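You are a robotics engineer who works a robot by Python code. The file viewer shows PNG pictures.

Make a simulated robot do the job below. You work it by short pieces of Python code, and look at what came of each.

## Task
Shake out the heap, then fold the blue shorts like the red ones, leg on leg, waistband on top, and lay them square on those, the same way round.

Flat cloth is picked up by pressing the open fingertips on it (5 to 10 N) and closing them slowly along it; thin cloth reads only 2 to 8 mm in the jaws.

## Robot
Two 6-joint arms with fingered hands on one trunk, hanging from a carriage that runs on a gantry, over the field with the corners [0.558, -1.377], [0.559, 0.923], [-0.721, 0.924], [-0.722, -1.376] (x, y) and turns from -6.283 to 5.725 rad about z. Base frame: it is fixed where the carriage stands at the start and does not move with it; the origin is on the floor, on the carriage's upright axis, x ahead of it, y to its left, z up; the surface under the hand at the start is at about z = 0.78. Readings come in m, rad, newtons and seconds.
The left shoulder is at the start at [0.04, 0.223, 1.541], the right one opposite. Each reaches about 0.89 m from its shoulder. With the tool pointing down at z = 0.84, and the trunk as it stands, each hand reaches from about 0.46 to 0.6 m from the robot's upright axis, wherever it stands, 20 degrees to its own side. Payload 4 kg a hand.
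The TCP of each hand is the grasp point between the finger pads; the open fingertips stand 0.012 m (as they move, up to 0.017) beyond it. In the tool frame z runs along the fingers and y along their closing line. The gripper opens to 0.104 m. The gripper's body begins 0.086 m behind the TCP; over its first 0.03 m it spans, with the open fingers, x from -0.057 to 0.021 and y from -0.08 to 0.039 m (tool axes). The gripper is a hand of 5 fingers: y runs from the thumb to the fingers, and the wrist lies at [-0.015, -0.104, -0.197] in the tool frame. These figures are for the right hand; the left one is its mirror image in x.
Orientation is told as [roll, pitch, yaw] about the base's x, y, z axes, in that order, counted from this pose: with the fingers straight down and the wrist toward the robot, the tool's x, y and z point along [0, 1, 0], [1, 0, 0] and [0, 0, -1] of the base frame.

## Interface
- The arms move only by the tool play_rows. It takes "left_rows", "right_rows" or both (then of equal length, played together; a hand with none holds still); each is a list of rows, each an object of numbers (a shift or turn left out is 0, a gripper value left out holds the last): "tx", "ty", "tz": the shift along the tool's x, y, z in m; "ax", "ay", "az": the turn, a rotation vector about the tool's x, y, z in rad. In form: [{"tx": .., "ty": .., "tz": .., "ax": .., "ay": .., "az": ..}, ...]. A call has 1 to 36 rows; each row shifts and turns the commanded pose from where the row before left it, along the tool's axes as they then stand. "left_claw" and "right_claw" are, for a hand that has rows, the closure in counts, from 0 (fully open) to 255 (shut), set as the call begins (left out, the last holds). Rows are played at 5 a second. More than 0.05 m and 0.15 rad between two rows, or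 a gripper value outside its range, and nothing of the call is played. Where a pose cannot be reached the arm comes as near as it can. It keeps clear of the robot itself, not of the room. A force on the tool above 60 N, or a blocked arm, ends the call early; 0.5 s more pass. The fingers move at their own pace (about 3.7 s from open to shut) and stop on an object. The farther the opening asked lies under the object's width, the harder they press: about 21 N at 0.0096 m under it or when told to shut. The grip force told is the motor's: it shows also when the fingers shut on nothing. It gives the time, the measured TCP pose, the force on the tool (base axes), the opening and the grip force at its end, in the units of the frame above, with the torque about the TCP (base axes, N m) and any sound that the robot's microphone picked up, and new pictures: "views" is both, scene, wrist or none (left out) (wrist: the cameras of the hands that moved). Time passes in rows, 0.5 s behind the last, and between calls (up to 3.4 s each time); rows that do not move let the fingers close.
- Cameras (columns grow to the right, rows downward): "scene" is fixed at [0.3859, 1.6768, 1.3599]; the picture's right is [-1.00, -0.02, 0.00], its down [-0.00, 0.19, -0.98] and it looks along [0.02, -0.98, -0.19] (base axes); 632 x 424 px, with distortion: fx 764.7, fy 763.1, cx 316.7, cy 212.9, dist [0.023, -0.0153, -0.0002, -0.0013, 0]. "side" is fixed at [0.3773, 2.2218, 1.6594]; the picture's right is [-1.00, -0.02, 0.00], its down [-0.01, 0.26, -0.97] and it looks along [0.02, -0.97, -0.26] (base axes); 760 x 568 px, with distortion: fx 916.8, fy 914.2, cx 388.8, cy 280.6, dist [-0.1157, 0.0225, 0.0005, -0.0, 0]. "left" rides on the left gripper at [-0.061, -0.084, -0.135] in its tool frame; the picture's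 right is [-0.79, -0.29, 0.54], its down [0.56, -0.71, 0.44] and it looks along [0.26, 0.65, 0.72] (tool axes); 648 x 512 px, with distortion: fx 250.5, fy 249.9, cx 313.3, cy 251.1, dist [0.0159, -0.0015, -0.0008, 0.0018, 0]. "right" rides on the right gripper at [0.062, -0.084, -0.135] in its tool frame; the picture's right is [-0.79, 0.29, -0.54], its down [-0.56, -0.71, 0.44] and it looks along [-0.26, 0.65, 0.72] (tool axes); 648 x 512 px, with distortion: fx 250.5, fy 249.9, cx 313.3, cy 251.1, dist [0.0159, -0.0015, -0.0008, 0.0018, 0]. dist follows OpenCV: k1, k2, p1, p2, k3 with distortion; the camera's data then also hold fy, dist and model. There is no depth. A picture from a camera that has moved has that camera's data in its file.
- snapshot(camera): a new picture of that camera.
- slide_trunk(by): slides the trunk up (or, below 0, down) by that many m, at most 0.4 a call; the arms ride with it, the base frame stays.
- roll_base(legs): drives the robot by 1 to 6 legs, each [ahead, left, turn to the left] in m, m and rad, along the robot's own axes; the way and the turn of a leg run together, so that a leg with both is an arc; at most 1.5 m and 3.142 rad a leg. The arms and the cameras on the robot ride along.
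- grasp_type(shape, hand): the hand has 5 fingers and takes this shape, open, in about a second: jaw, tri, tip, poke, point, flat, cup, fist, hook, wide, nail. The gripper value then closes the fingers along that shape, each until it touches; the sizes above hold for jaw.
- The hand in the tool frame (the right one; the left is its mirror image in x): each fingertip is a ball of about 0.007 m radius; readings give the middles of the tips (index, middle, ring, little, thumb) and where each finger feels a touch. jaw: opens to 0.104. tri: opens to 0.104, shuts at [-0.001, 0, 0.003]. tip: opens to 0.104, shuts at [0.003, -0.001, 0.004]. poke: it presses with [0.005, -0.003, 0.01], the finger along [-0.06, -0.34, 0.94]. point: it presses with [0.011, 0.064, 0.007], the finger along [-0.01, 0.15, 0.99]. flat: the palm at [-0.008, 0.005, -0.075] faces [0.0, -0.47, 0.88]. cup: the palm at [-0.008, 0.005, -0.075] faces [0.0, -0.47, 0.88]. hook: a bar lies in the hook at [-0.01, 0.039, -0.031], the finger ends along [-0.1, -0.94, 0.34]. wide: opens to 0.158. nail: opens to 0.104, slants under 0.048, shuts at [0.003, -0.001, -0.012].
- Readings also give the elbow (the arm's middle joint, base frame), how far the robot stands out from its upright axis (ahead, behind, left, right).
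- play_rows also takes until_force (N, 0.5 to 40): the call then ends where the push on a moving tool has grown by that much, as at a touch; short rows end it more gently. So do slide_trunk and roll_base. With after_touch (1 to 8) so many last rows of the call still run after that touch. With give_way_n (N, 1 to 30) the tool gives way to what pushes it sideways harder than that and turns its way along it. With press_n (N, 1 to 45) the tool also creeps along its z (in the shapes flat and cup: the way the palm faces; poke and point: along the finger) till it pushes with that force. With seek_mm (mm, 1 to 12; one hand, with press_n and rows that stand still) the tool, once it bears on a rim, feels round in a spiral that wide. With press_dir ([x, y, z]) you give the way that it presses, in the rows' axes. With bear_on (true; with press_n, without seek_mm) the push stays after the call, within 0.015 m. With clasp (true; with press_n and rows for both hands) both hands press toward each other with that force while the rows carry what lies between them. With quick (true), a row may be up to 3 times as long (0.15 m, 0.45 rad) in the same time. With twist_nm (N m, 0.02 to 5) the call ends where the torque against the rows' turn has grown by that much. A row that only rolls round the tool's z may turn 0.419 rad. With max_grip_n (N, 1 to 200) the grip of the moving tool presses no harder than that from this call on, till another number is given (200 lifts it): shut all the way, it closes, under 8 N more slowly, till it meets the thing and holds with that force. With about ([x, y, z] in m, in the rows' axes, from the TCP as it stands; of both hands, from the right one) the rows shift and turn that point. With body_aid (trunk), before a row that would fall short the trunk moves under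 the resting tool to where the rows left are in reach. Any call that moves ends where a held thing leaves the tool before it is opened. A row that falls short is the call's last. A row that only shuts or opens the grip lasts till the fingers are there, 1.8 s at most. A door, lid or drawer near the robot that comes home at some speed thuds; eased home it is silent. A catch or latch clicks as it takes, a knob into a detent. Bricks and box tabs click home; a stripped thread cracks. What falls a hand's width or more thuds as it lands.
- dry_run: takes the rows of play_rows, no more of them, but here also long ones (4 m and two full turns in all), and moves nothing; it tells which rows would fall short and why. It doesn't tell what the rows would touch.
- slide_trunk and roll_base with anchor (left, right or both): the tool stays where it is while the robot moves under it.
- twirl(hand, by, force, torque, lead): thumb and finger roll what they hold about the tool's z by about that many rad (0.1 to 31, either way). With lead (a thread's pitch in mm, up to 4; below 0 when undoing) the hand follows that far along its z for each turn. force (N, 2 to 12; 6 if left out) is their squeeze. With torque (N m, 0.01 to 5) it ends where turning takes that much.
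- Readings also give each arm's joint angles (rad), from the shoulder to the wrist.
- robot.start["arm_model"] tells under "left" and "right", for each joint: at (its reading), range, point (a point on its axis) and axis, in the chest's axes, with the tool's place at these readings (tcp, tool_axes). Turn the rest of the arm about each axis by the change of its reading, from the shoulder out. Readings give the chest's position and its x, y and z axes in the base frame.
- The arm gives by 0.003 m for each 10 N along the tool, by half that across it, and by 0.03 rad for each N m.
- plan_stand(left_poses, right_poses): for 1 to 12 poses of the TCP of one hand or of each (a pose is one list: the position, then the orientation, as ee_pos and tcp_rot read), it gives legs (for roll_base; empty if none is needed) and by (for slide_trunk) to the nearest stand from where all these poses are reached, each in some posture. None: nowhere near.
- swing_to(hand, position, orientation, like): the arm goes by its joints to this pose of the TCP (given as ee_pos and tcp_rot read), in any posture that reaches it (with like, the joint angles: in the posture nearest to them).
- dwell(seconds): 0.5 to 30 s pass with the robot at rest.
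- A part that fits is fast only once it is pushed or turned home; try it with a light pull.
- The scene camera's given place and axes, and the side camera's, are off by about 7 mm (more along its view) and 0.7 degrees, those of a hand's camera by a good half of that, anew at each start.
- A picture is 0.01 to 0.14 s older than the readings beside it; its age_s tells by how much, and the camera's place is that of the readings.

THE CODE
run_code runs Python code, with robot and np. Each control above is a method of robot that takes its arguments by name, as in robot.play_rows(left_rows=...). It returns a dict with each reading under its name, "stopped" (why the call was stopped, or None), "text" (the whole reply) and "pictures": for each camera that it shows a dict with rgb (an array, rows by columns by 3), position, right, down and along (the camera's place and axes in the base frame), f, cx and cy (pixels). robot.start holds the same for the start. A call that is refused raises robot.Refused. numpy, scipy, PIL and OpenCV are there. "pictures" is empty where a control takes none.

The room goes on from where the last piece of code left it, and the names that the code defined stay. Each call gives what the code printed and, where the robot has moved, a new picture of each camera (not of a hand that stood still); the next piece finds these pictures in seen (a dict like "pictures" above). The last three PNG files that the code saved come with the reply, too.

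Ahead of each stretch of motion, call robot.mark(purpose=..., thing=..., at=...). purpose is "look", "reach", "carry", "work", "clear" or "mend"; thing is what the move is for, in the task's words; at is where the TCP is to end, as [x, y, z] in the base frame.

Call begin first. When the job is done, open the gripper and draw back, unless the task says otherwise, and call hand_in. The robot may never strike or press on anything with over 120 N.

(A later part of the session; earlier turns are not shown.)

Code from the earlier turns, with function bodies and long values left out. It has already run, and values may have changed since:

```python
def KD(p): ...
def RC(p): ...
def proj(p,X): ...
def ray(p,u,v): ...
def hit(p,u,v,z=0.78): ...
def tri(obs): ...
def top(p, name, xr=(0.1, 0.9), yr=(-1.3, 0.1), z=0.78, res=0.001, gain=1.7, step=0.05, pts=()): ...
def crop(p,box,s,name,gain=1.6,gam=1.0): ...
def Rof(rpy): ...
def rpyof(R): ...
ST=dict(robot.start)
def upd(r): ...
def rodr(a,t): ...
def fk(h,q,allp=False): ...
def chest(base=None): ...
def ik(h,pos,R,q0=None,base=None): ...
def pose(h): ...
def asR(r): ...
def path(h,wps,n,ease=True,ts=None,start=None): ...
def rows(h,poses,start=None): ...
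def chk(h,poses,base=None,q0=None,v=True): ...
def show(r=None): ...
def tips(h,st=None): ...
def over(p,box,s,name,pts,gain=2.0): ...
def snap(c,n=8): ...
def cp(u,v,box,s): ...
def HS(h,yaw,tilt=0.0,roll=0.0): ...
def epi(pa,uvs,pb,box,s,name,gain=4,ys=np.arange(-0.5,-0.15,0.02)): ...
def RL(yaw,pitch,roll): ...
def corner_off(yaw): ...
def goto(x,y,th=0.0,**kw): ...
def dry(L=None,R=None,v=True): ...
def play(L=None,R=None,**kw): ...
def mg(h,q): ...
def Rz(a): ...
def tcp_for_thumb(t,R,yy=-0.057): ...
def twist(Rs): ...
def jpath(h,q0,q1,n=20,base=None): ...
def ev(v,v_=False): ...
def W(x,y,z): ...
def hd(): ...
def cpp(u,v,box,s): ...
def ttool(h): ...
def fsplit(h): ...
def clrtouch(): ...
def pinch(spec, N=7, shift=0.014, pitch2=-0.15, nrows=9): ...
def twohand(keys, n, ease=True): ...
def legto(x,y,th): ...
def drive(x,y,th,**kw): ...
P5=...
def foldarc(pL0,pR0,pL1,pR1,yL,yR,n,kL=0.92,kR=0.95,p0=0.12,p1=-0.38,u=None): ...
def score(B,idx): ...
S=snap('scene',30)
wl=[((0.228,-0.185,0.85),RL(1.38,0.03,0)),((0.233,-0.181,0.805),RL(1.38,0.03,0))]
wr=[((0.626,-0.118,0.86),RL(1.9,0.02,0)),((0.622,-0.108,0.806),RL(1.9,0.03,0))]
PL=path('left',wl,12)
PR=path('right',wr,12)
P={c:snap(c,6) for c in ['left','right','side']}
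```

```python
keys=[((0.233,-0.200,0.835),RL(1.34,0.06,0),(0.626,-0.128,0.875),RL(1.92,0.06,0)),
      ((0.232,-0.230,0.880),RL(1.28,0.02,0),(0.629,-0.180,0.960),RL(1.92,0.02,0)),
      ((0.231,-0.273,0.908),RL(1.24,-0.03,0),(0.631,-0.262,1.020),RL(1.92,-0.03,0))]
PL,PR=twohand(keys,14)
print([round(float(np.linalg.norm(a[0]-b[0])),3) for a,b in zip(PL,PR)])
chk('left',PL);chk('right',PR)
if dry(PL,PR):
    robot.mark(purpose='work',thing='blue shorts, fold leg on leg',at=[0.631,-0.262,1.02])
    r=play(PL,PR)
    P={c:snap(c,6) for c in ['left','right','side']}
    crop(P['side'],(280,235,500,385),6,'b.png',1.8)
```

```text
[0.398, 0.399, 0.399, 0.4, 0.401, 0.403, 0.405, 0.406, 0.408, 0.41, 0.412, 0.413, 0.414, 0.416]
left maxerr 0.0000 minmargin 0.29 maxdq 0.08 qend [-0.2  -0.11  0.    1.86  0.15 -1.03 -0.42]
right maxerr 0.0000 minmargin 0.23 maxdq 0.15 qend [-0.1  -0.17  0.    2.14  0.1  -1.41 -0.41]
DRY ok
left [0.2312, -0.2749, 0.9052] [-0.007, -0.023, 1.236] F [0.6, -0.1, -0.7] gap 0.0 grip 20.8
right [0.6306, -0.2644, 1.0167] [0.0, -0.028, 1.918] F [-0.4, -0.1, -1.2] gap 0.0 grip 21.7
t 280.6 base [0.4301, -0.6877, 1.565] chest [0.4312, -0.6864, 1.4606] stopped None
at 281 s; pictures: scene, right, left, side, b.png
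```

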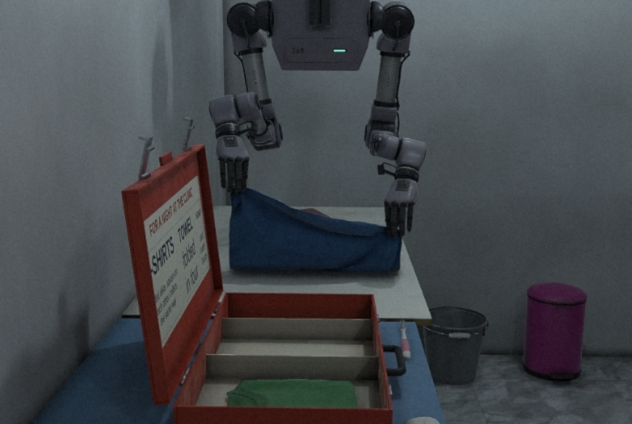

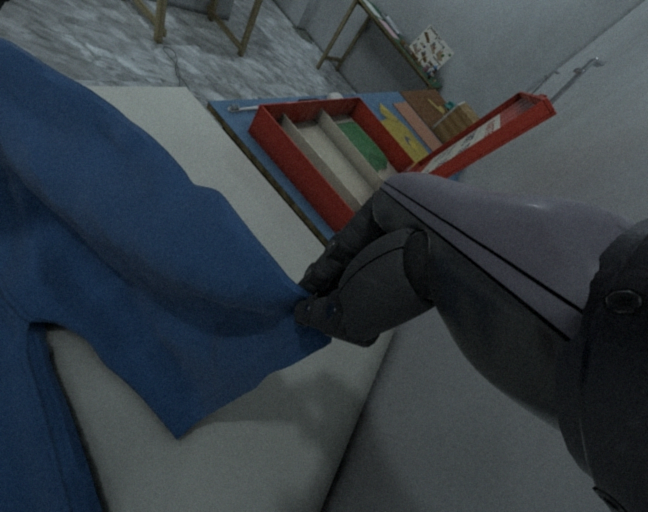

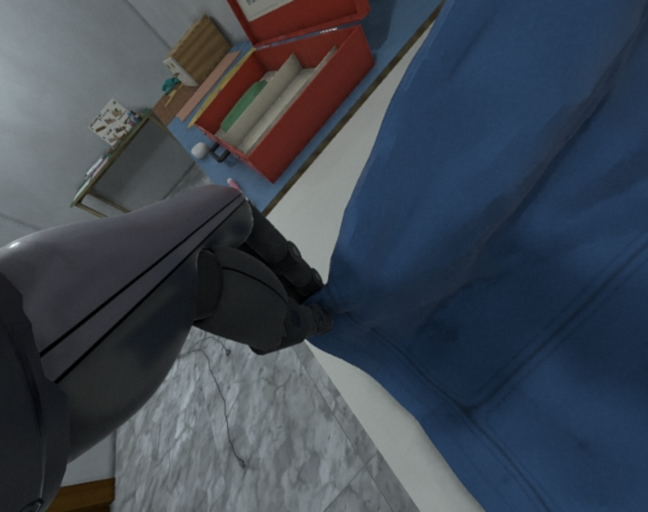

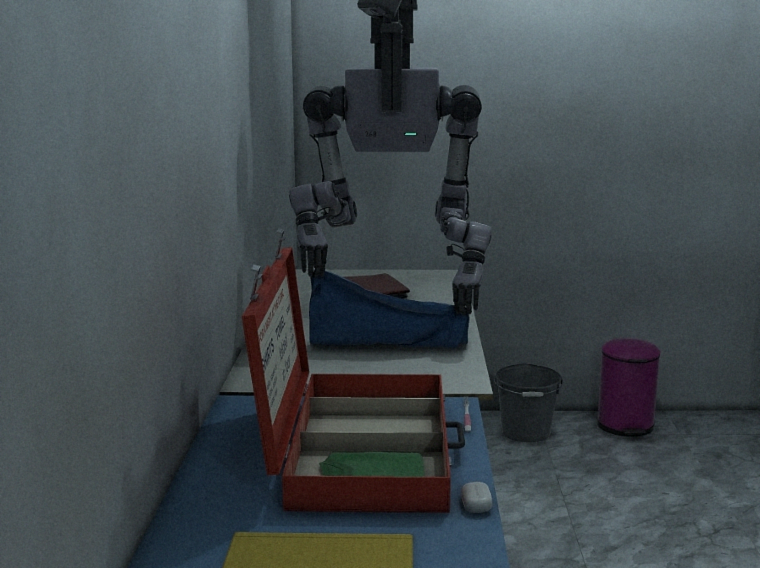

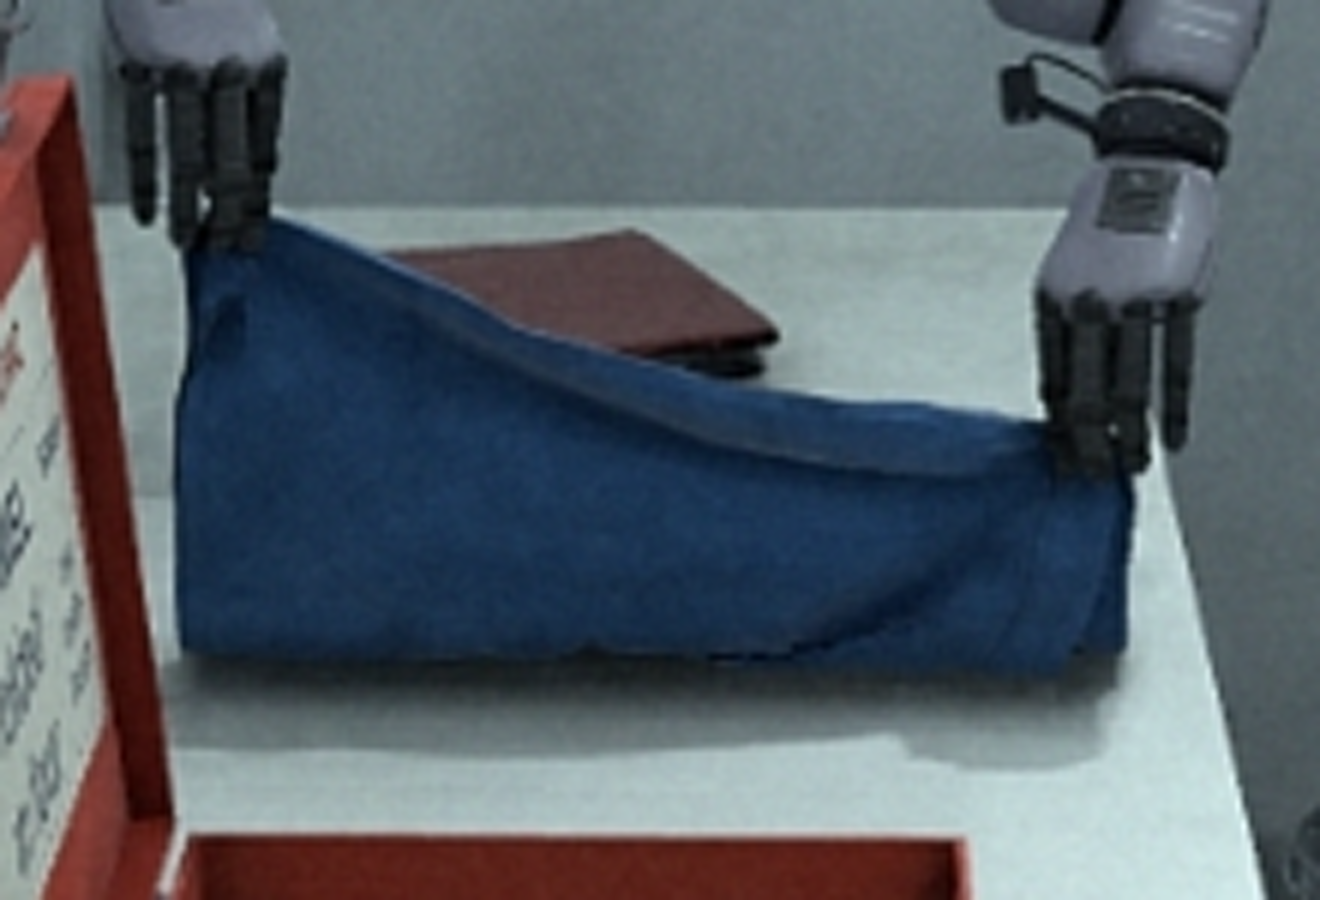

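```python
crop(P['right'],(0,260,340,512),4,'r.png',2.4)
S=snap('scene',20)
crop(S,(220,180,410,285),7,'a.png',3.0)
for z in (0.783,0.79,0.80,0.81):
    p=hit(P['right'],178,437,z);print(z,p,proj(S,p))
print(hit(P['right'],32,324,0.79))
```

```text
0.783 [ 0.667 -0.344  0.783] [231.089 267.594]
0.79 [ 0.666 -0.344  0.79 ] [231.496 265.091]
0.8 [ 0.664 -0.345  0.8  ] [232.078 261.511]
0.81 [ 0.663 -0.345  0.81 ] [232.66  257.927]
[ 0.483 -0.369  0.79 ]
at 282 s; pictures: r.png, a.png
```

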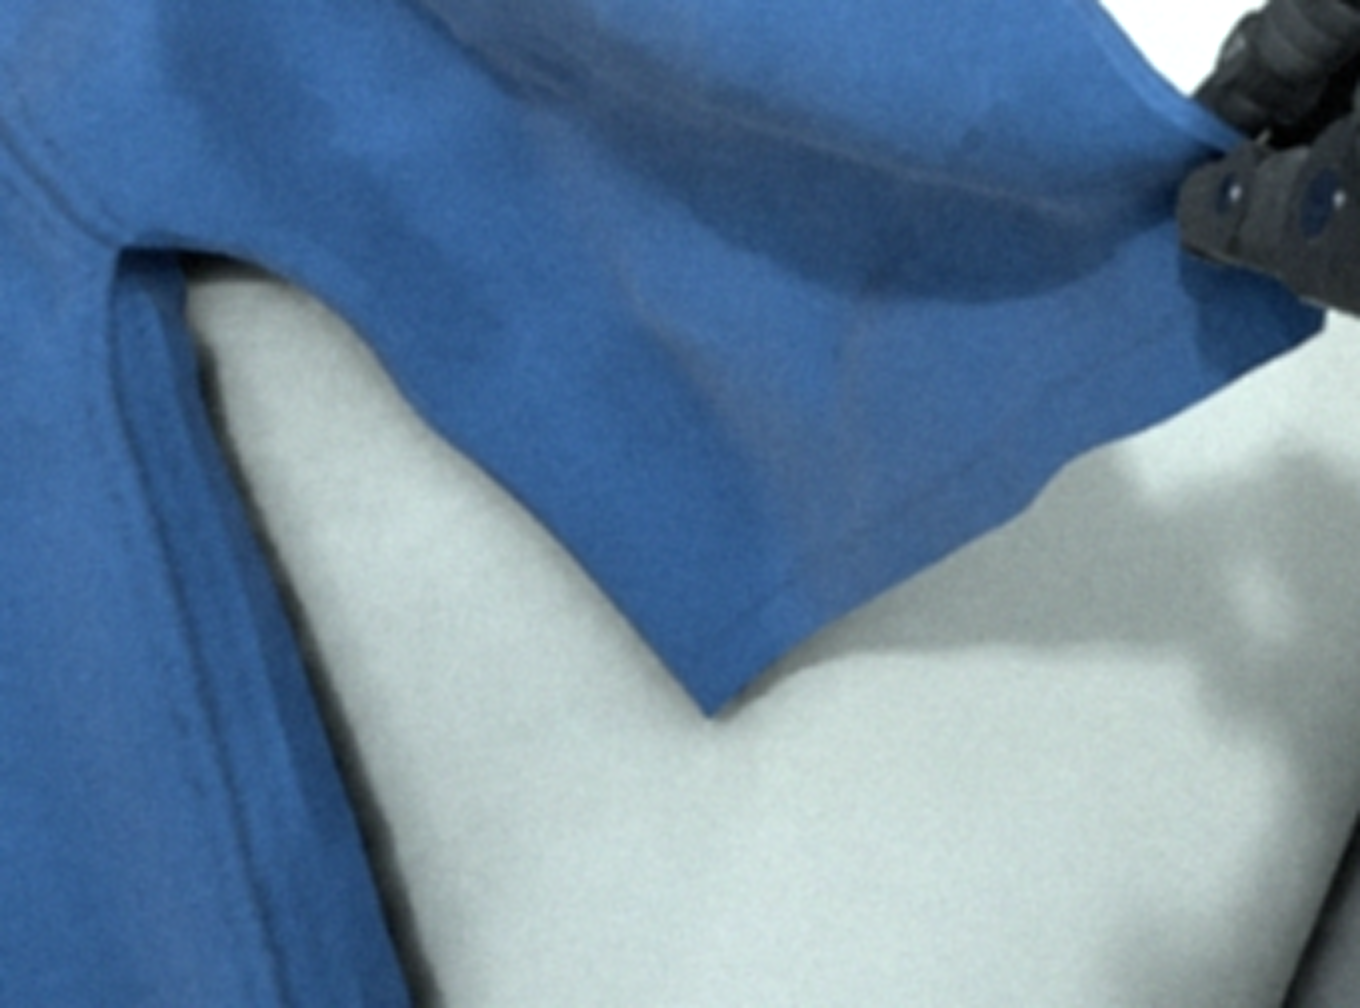

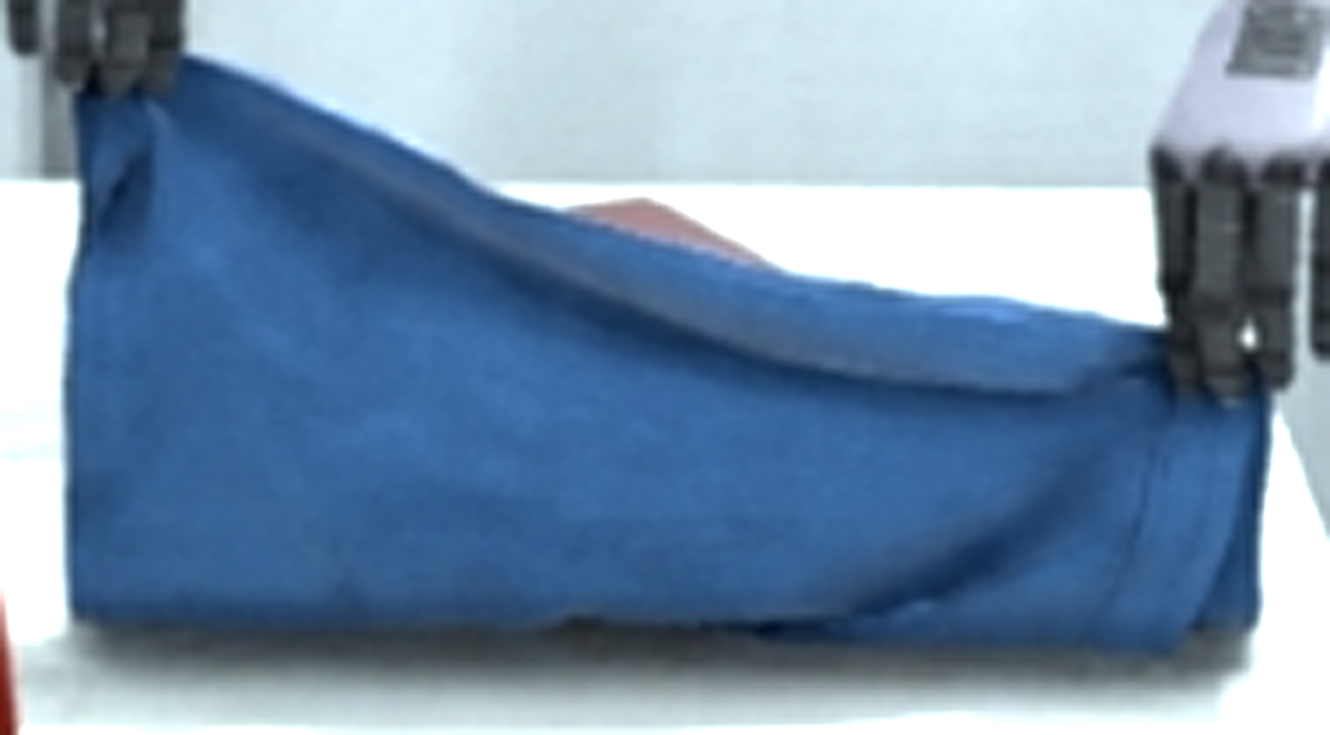

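```python
keys=[((0.231,-0.285,0.915),RL(1.22,-0.08,0),(0.630,-0.282,1.047),RL(1.97,-0.08,0))]
PL,PR=twohand(keys,4)
print([round(float(np.linalg.norm(a[0]-b[0])),3) for a,b in zip(PL,PR)])
chk('left',PL);chk('right',PR)
if dry(PL,PR):
    r=play(PL,PR)
    pl,_=pose('left');pr,_=pose('right')
    tl=np.array([0.229,-0.385]);tr=np.array([0.62,-0.475])
    a0=np.arctan2(*(pr-pl)[1::-1]);a1=np.arctan2(*(tr-tl)[::-1]);da=a1-a0
    bx,by,bt=ST['robot x, y, heading']
    Rm=np.array([[np.cos(da),-np.sin(da)],[np.sin(da),np.cos(da)]])
    nb=(tl+tr)/2+Rm@(np.array([bx,by])-(pl+pr)[:2]/2)
    print(nb,bt+da)
    robot.mark(purpose='work',thing='blue shorts, fold leg on leg',at=[0.62,-0.475,1.047])
    r=drive(nb[0],nb[1],bt+da)
    P={c:snap(c,6) for c in ['left','right','side']}
    crop(P['side'],(280,235,500,385),6,'b.png',2.0)
```

```text
[0.416, 0.417, 0.419, 0.42]
left maxerr 0.0000 minmargin 0.30 maxdq 0.02 qend [-0.26 -0.1   0.    1.93  0.2  -1.   -0.45]
right maxerr 0.0000 minmargin 0.23 maxdq 0.04 qend [-0.15 -0.15  0.    2.27  0.16 -1.46 -0.44]
DRY ok
left [0.2309, -0.2852, 0.9154] [0.009, -0.08, 1.225] F [0.4, 0.2, -0.4] gap 0.0 grip 21.0
right [0.6305, -0.282, 1.0469] [-0.007, -0.08, 1.972] F [-0.6, -0.3, -1.2] gap 0.0 grip 21.0
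t 283.1 base [0.4301, -0.6877, 1.565] chest [0.4311, -0.6864, 1.4606] stopped None
[ 0.33  -0.823] 1.3307537484543683
left [0.2272, -0.3836, 0.9153] [0.009, -0.08, 0.995] F [0.2, 0.0, -0.5] gap 0.0 grip 21.1
right [0.6167, -0.4714, 1.0469] [-0.005, -0.08, 1.742] F [-0.3, -0.1, -1.1] gap 0.0 grip 20.8
t 284.8 base [0.3258, -0.8233, 1.334] chest [0.3307, -0.8199, 1.4606] stopped None
at 285 s; pictures: scene, right, left, side, b.png
```

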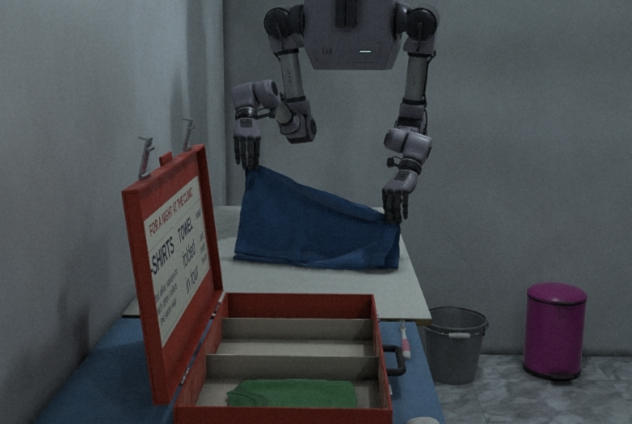

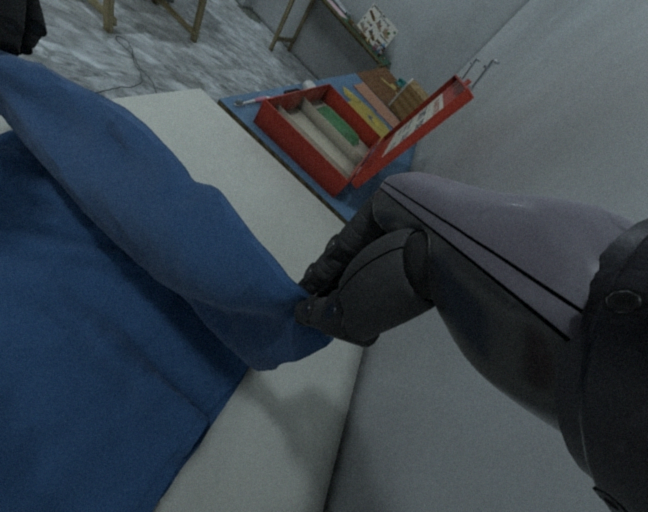

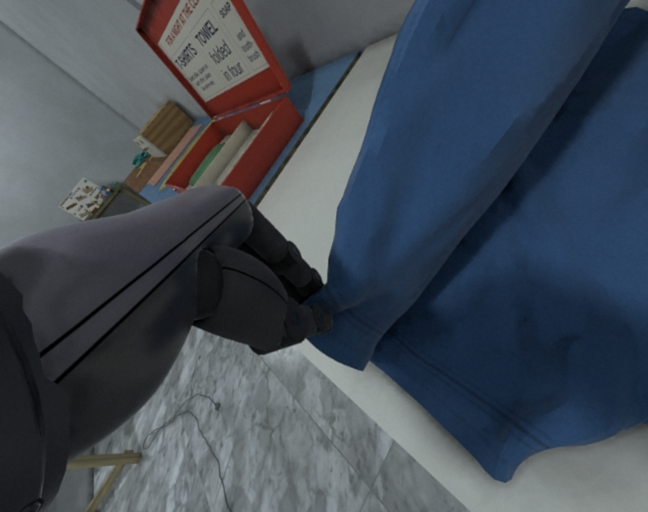

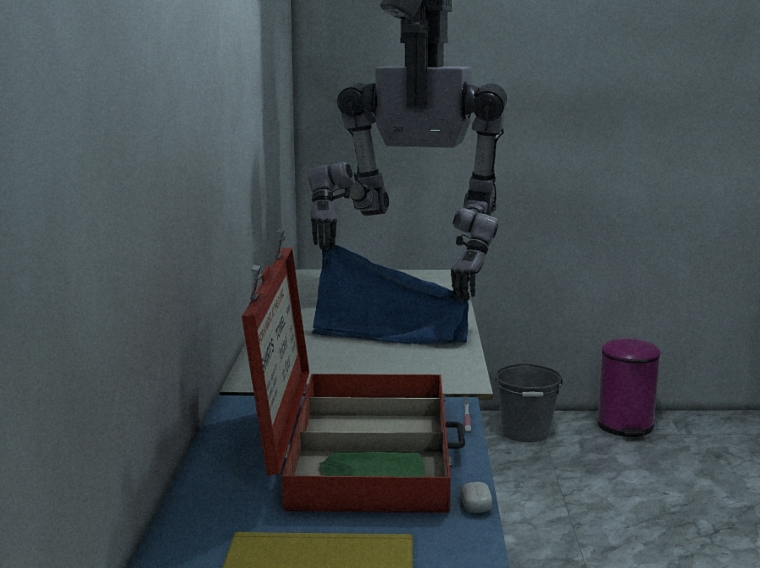

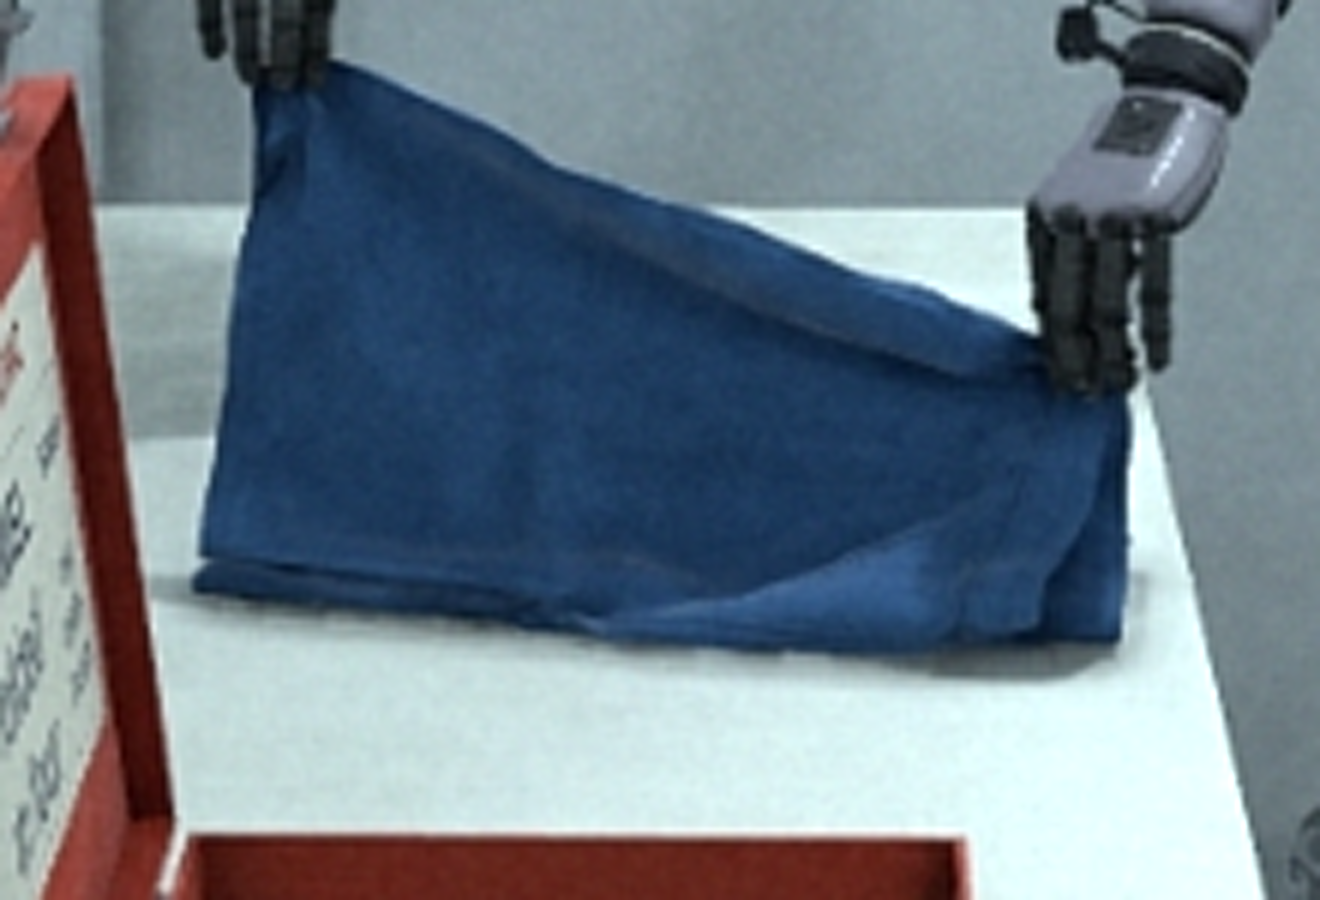

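```python
top(P['left'],'tl.png',(0.15,0.55),(-0.7,-0.25),0.79,0.0005,2.0,0.05)
top(P['right'],'tr.png',(0.4,0.75),(-0.7,-0.25),0.79,0.0005,2.2,0.05)
top(P5['right'],'tr5.png',(0.4,0.75),(-0.7,-0.25),0.79,0.0005,2.2,0.05)
```

```text
at 285 s; pictures: tl.png, tr.png, tr5.png
```

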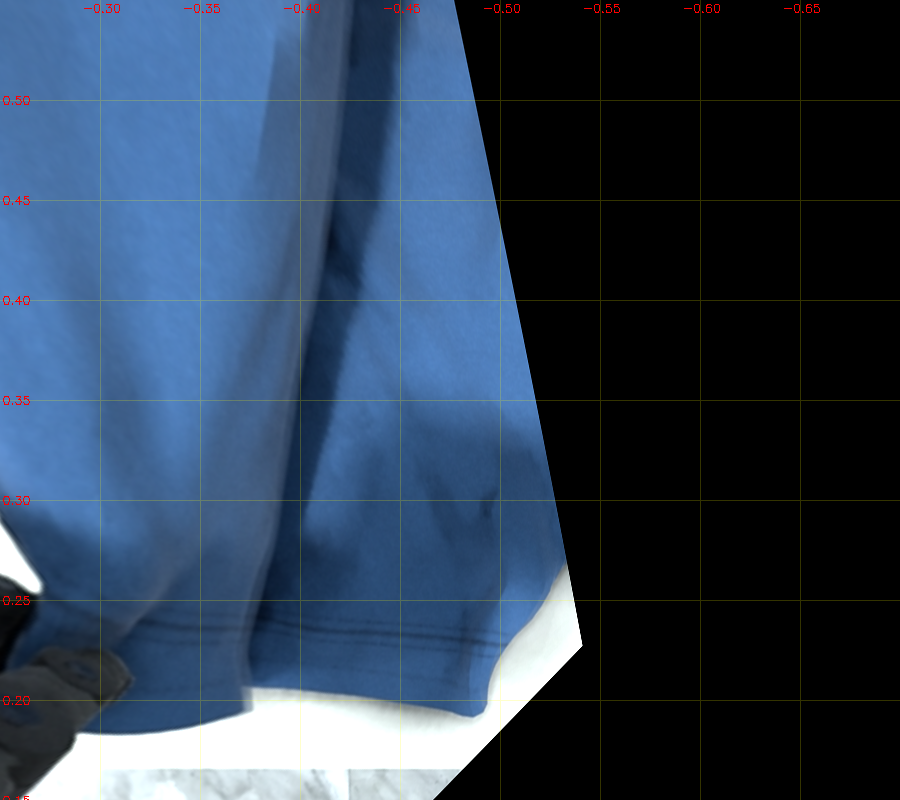

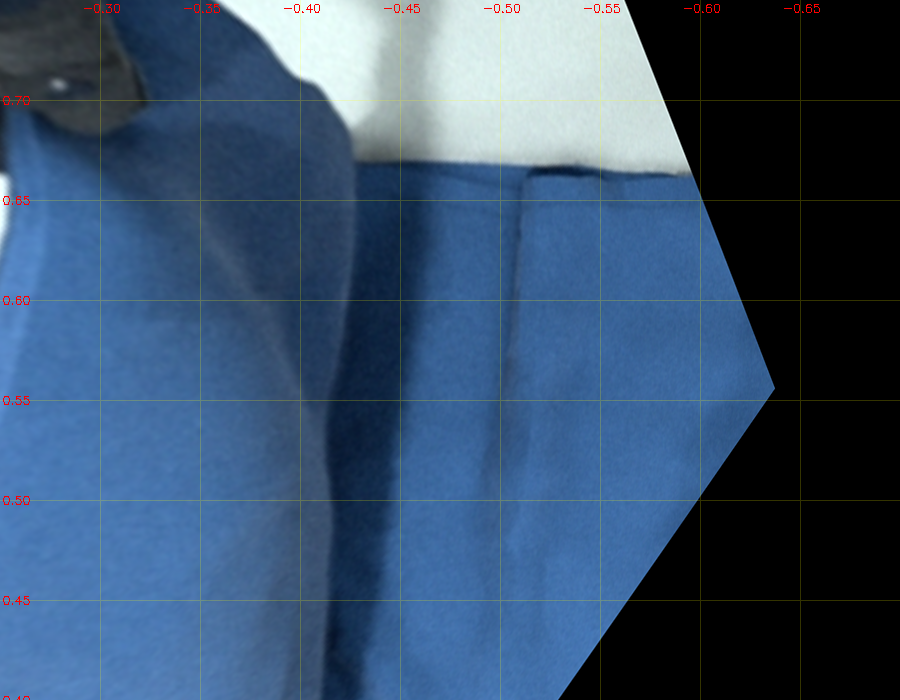

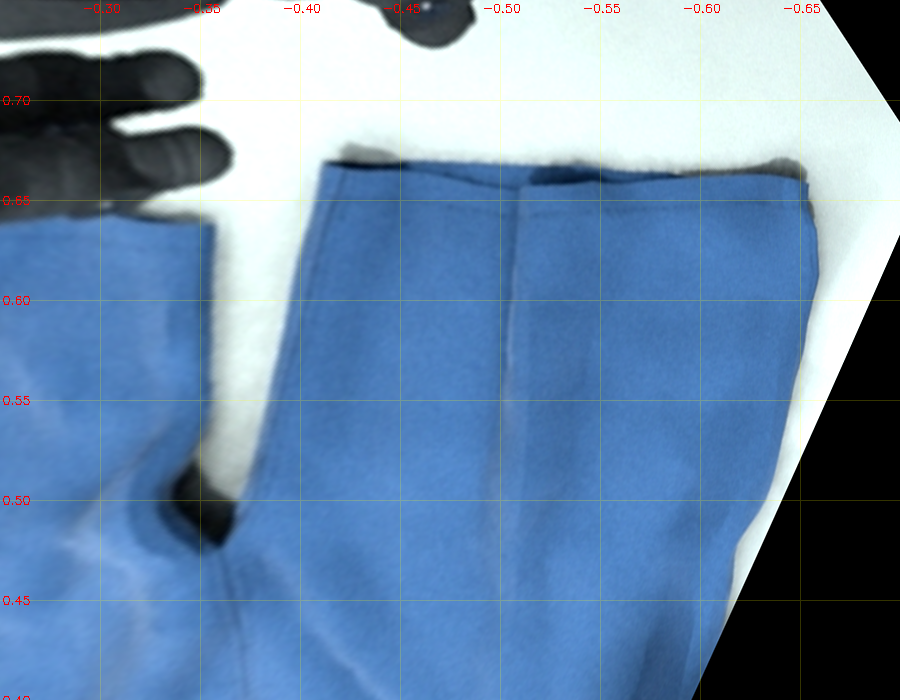

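```python
for yl,yr,pt in ((1.1,1.6,-0.3),(1.15,1.5,-0.3),(1.2,1.45,-0.3),(1.1,1.6,-0.4)):
    keys=[((0.227,-0.428,0.895),RL(1.0+(yl-1)*0.3,-0.18,0),(0.621,-0.553,0.99),RL(1.74+(yr-1.74)*0.3,-0.18,0)),
          ((0.226,-0.462,0.862),RL(1.0+(yl-1)*0.7,-0.27,0),(0.623,-0.612,0.91),RL(1.74+(yr-1.74)*0.7,-0.27,0)),
          ((0.226,-0.474,0.828),RL(yl,pt,0),(0.623,-0.633,0.835),RL(yr,pt,0))]
    PL,PR=twohand(keys,14)
    print(yl,yr,pt);chk('left',PL);chk('right',PR);dry(PL,PR)
print([round(float(np.linalg.norm(a[0]-b[0])),3) for a,b in zip(PL,PR)])
```

```text
1.1 1.6 -0.3
left maxerr 0.0000 minmargin 0.27 maxdq 0.07 qend [-0.53 -0.13  0.    1.76  0.51 -0.37 -0.74]
right maxerr 0.0000 minmargin 0.18 maxdq 0.14 qend [-0.7   0.09  0.    1.87  0.77 -0.3  -0.81]
DRY ok
1.15 1.5 -0.3
left maxerr 0.0000 minmargin 0.24 maxdq 0.07 qend [-0.53 -0.15  0.    1.75  0.42 -0.33 -0.66]
right maxerr 0.0000 minmargin 0.18 maxdq 0.14 qend [-0.7   0.02  0.    1.85  0.58 -0.24 -0.65]
DRY ok
1.2 1.45 -0.3
left maxerr 0.0000 minmargin 0.22 maxdq 0.08 qend [-0.54 -0.18  0.    1.73  0.32 -0.29 -0.57]
right maxerr 0.0000 minmargin 0.18 maxdq 0.15 qend [-0.7  -0.02  0.    1.83  0.47 -0.21 -0.55]
DRY ok
1.1 1.6 -0.4
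left maxerr 0.0000 minmargin 0.27 maxdq 0.09 qend [-0.55 -0.08  0.    1.76  0.82 -0.28 -1.  ]
right maxerr 0.0000 minmargin 0.18 maxdq 0.17 qend [-0.71  0.16  0.    1.85  1.22 -0.21 -1.18]
DRY ok
[0.421, 0.422, 0.422, 0.423, 0.424, 0.425, 0.426, 0.427, 0.427, 0.427, 0.427, 0.428, 0.428, 0.428]
at 286 s; pictures: scene, side
```

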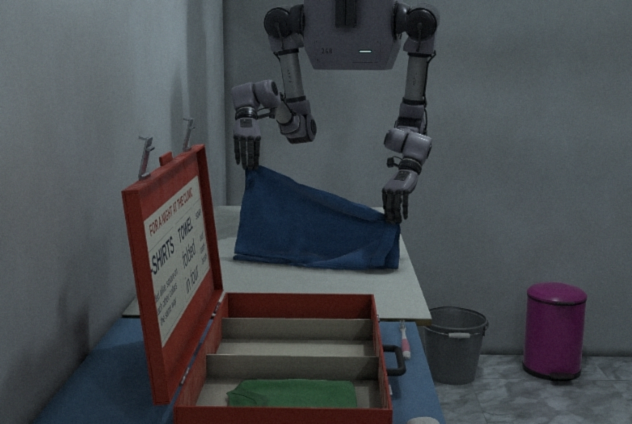

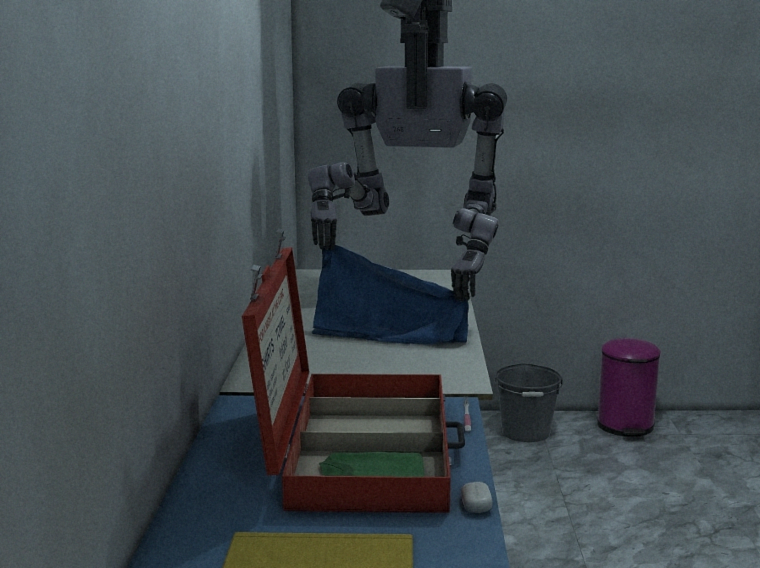

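```python
yl,yr,pt=1.15,1.55,-0.34
keys=[((0.227,-0.428,0.895),RL(1.0+(yl-1)*0.3,-0.2,0),(0.621,-0.553,0.99),RL(1.74+(yr-1.74)*0.3,-0.2,0)),
      ((0.226,-0.462,0.862),RL(1.0+(yl-1)*0.7,-0.3,0),(0.623,-0.612,0.91),RL(1.74+(yr-1.74)*0.7,-0.3,0)),
      ((0.226,-0.474,0.828),RL(yl,pt,0),(0.623,-0.633,0.835),RL(yr,pt,0))]
PL,PR=twohand(keys,15)
if dry(PL,PR):
    robot.mark(purpose='work',thing='blue shorts, fold leg on leg',at=[0.623,-0.633,0.82])
    r=play(PL,PR)
    P={c:snap(c,6) for c in ['left','right','side']}
    crop(P['side'],(290,275,490,365),7,'b.png',2.0)
    crop(P['left'],(230,0,648,420),3,'l.png',1.8)
    crop(P['right'],(60,0,480,420),3,'r.png',2.2)
```

```text
DRY ok
left [0.2262, -0.4735, 0.8279] [0.0, -0.342, 1.148] F [0.2, -0.3, 0.0] gap 0.0 grip 21.0
right [0.623, -0.6324, 0.8357] [0.0, -0.335, 1.548] F [0.0, -0.1, -0.3] gap 0.0 grip 20.4
t 290.1 base [0.3255, -0.8238, 1.334] chest [0.3305, -0.8201, 1.4606] stopped None
at 290 s; pictures: scene, right, left, side, b.png, l.png, r.png
```

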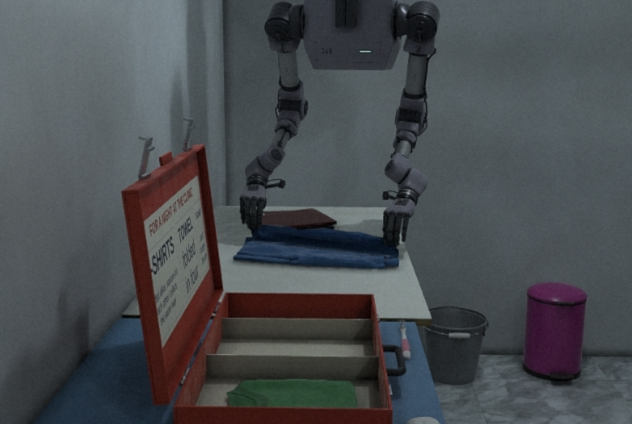

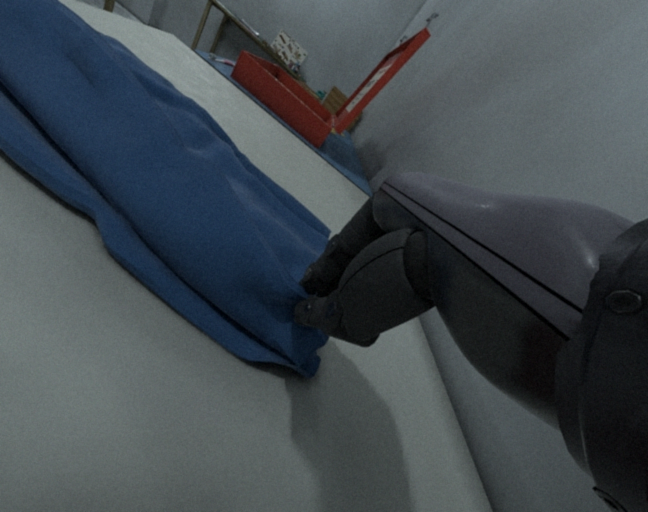

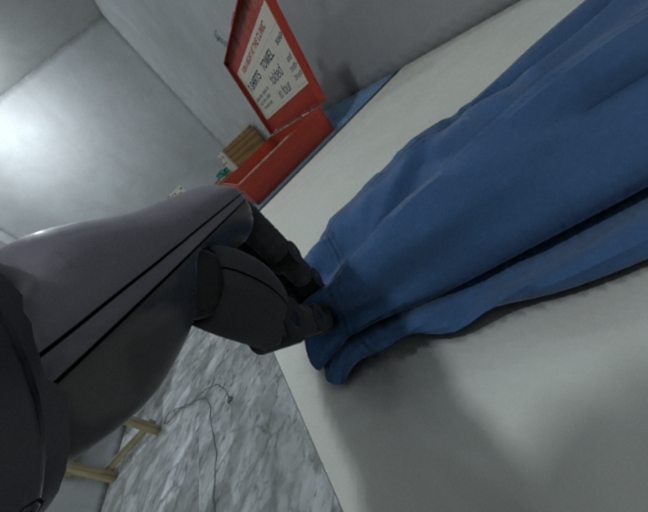

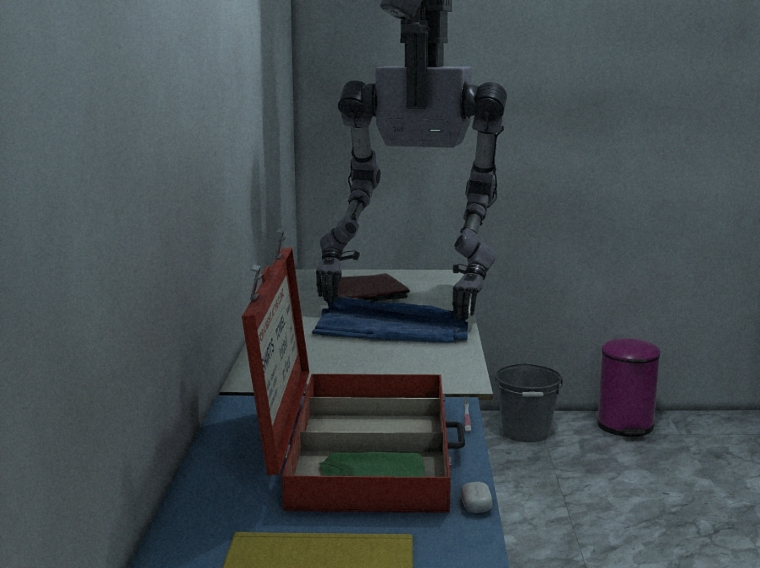

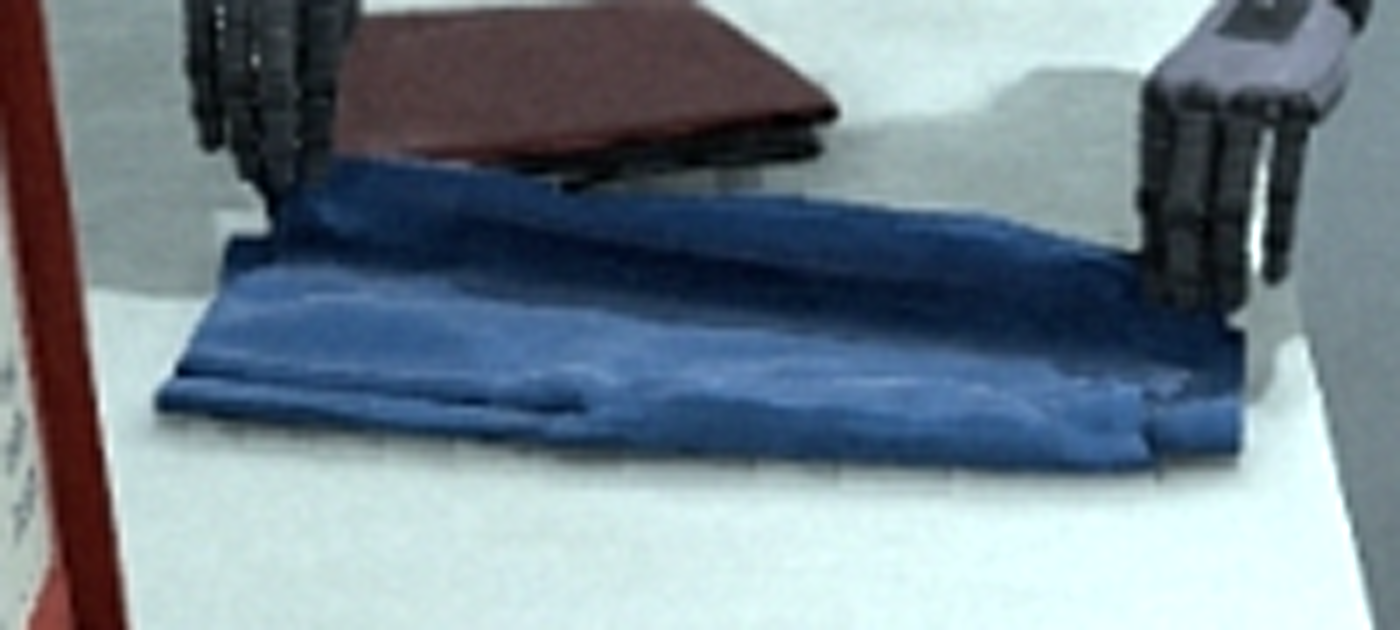

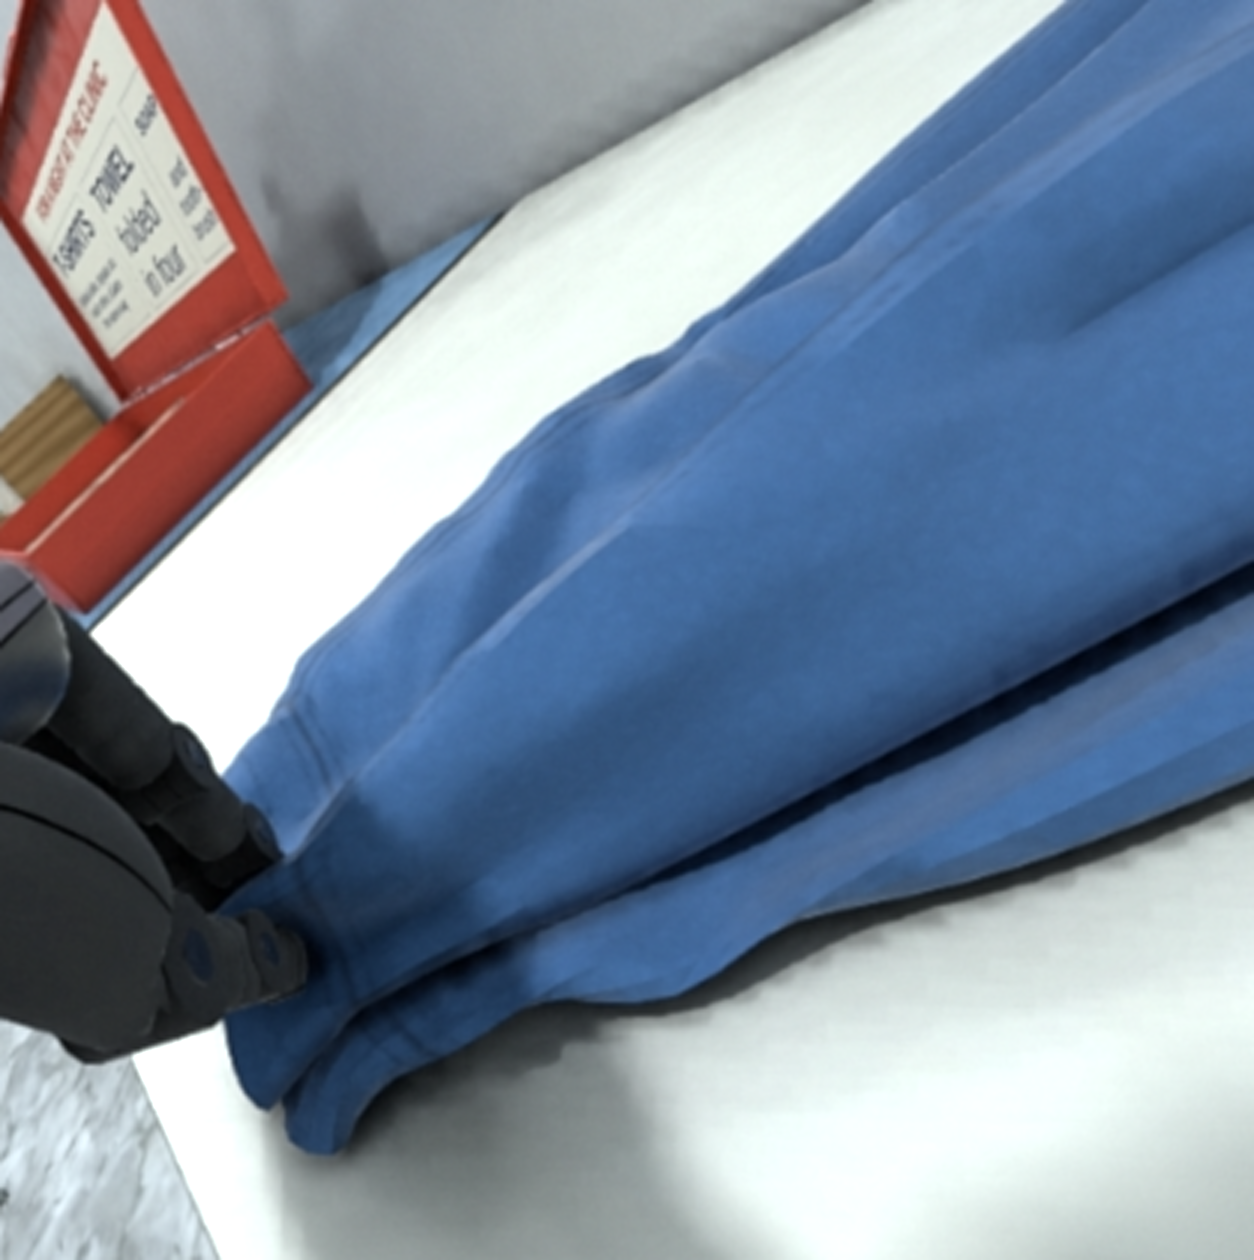

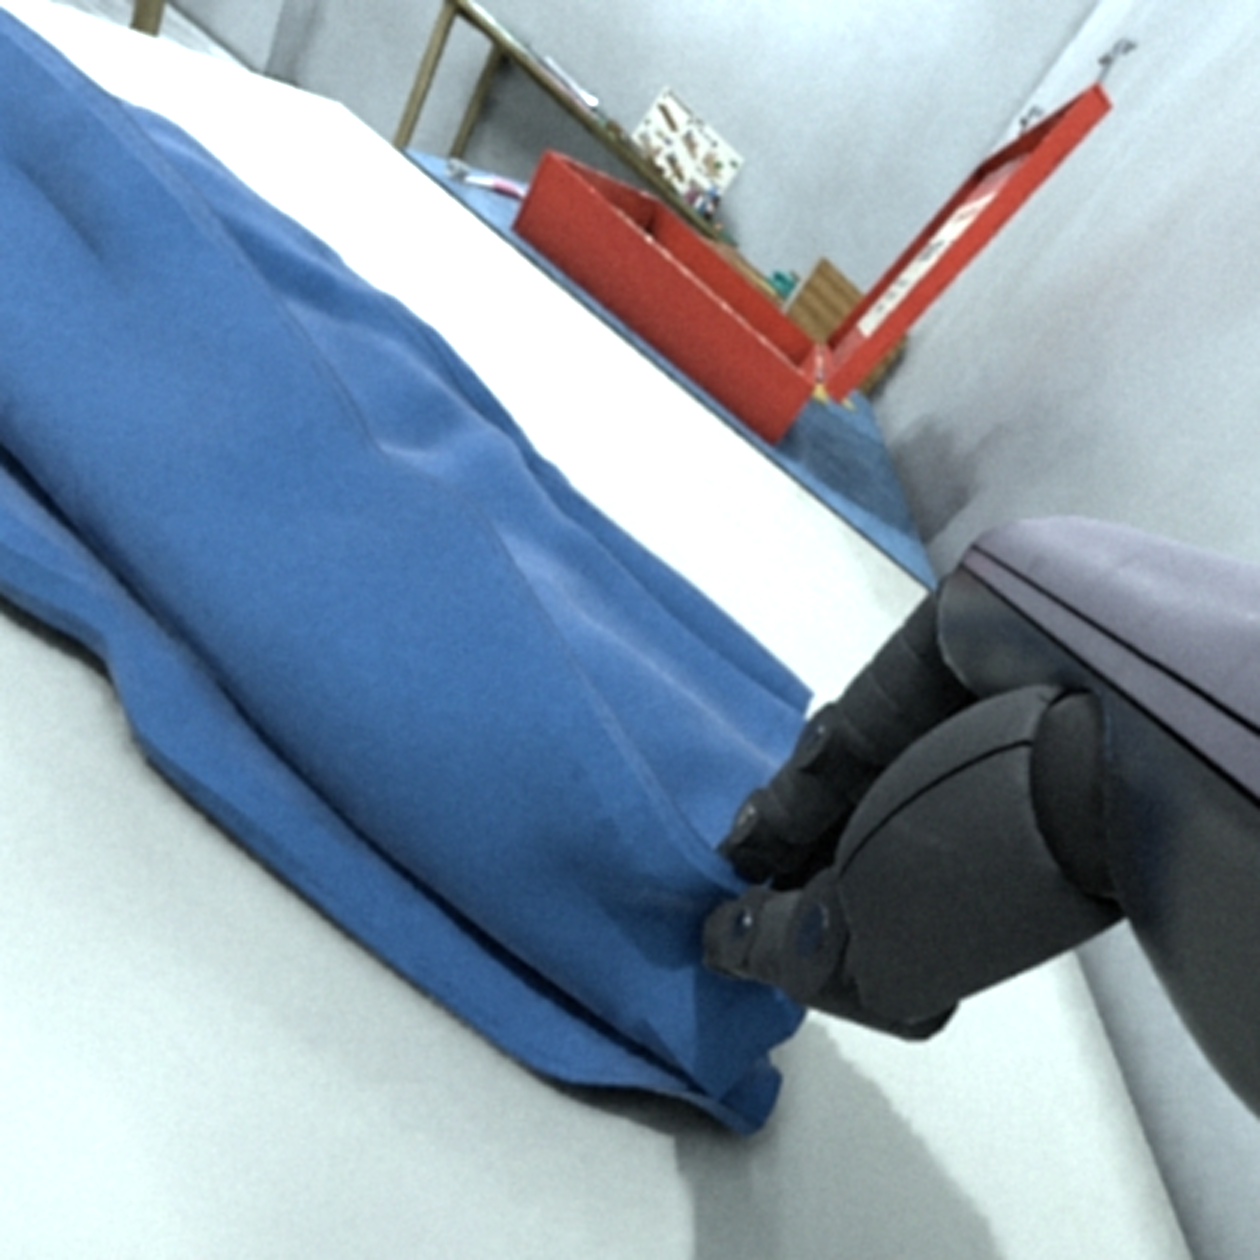

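```python
keys=[((0.223,-0.488,0.815),RL(1.08,-0.65,0),(0.627,-0.648,0.817),RL(1.62,-0.55,0))]
PL,PR=twohand(keys,9)
print([round(float(np.linalg.norm(a[0]-b[0])),3) for a,b in zip(PL,PR)])
chk('left',PL);chk('right',PR)
if dry(PL,PR):
    r=play(PL,PR)
    P={c:snap(c,6) for c in ['left','right','side']}
    crop(P['side'],(290,275,490,365),7,'b.png',2.0)
    crop(P['left'],(230,0,648,420),3,'l.png',1.8)
    crop(P['right'],(60,0,480,420),3,'r.png',2.2)
```

```text
[0.428, 0.429, 0.43, 0.431, 0.431, 0.432, 0.433, 0.434, 0.435]
left maxerr 0.0000 minmargin 0.19 maxdq 0.55 qend [-0.51  0.18  0.    1.43  2.67 -0.45 -2.61]
right maxerr 0.0000 minmargin 0.11 maxdq 0.64 qend [-0.65  0.36  0.    1.51  2.76 -0.43 -2.54]
DRY ok
left [0.223, -0.4876, 0.8154] [0.0, -0.644, 1.08] F [0.3, -0.1, 0.0] gap 0.0 grip 20.7
right [0.6269, -0.6467, 0.8187] [-0.002, -0.537, 1.614] F [-0.5, 0.3, 0.1] gap 0.0 grip 20.8
t 292.5 base [0.3255, -0.8238, 1.334] chest [0.3304, -0.8201, 1.4607] stopped None
at 293 s; pictures: scene, right, left, side, b.png, l.png, r.png
```

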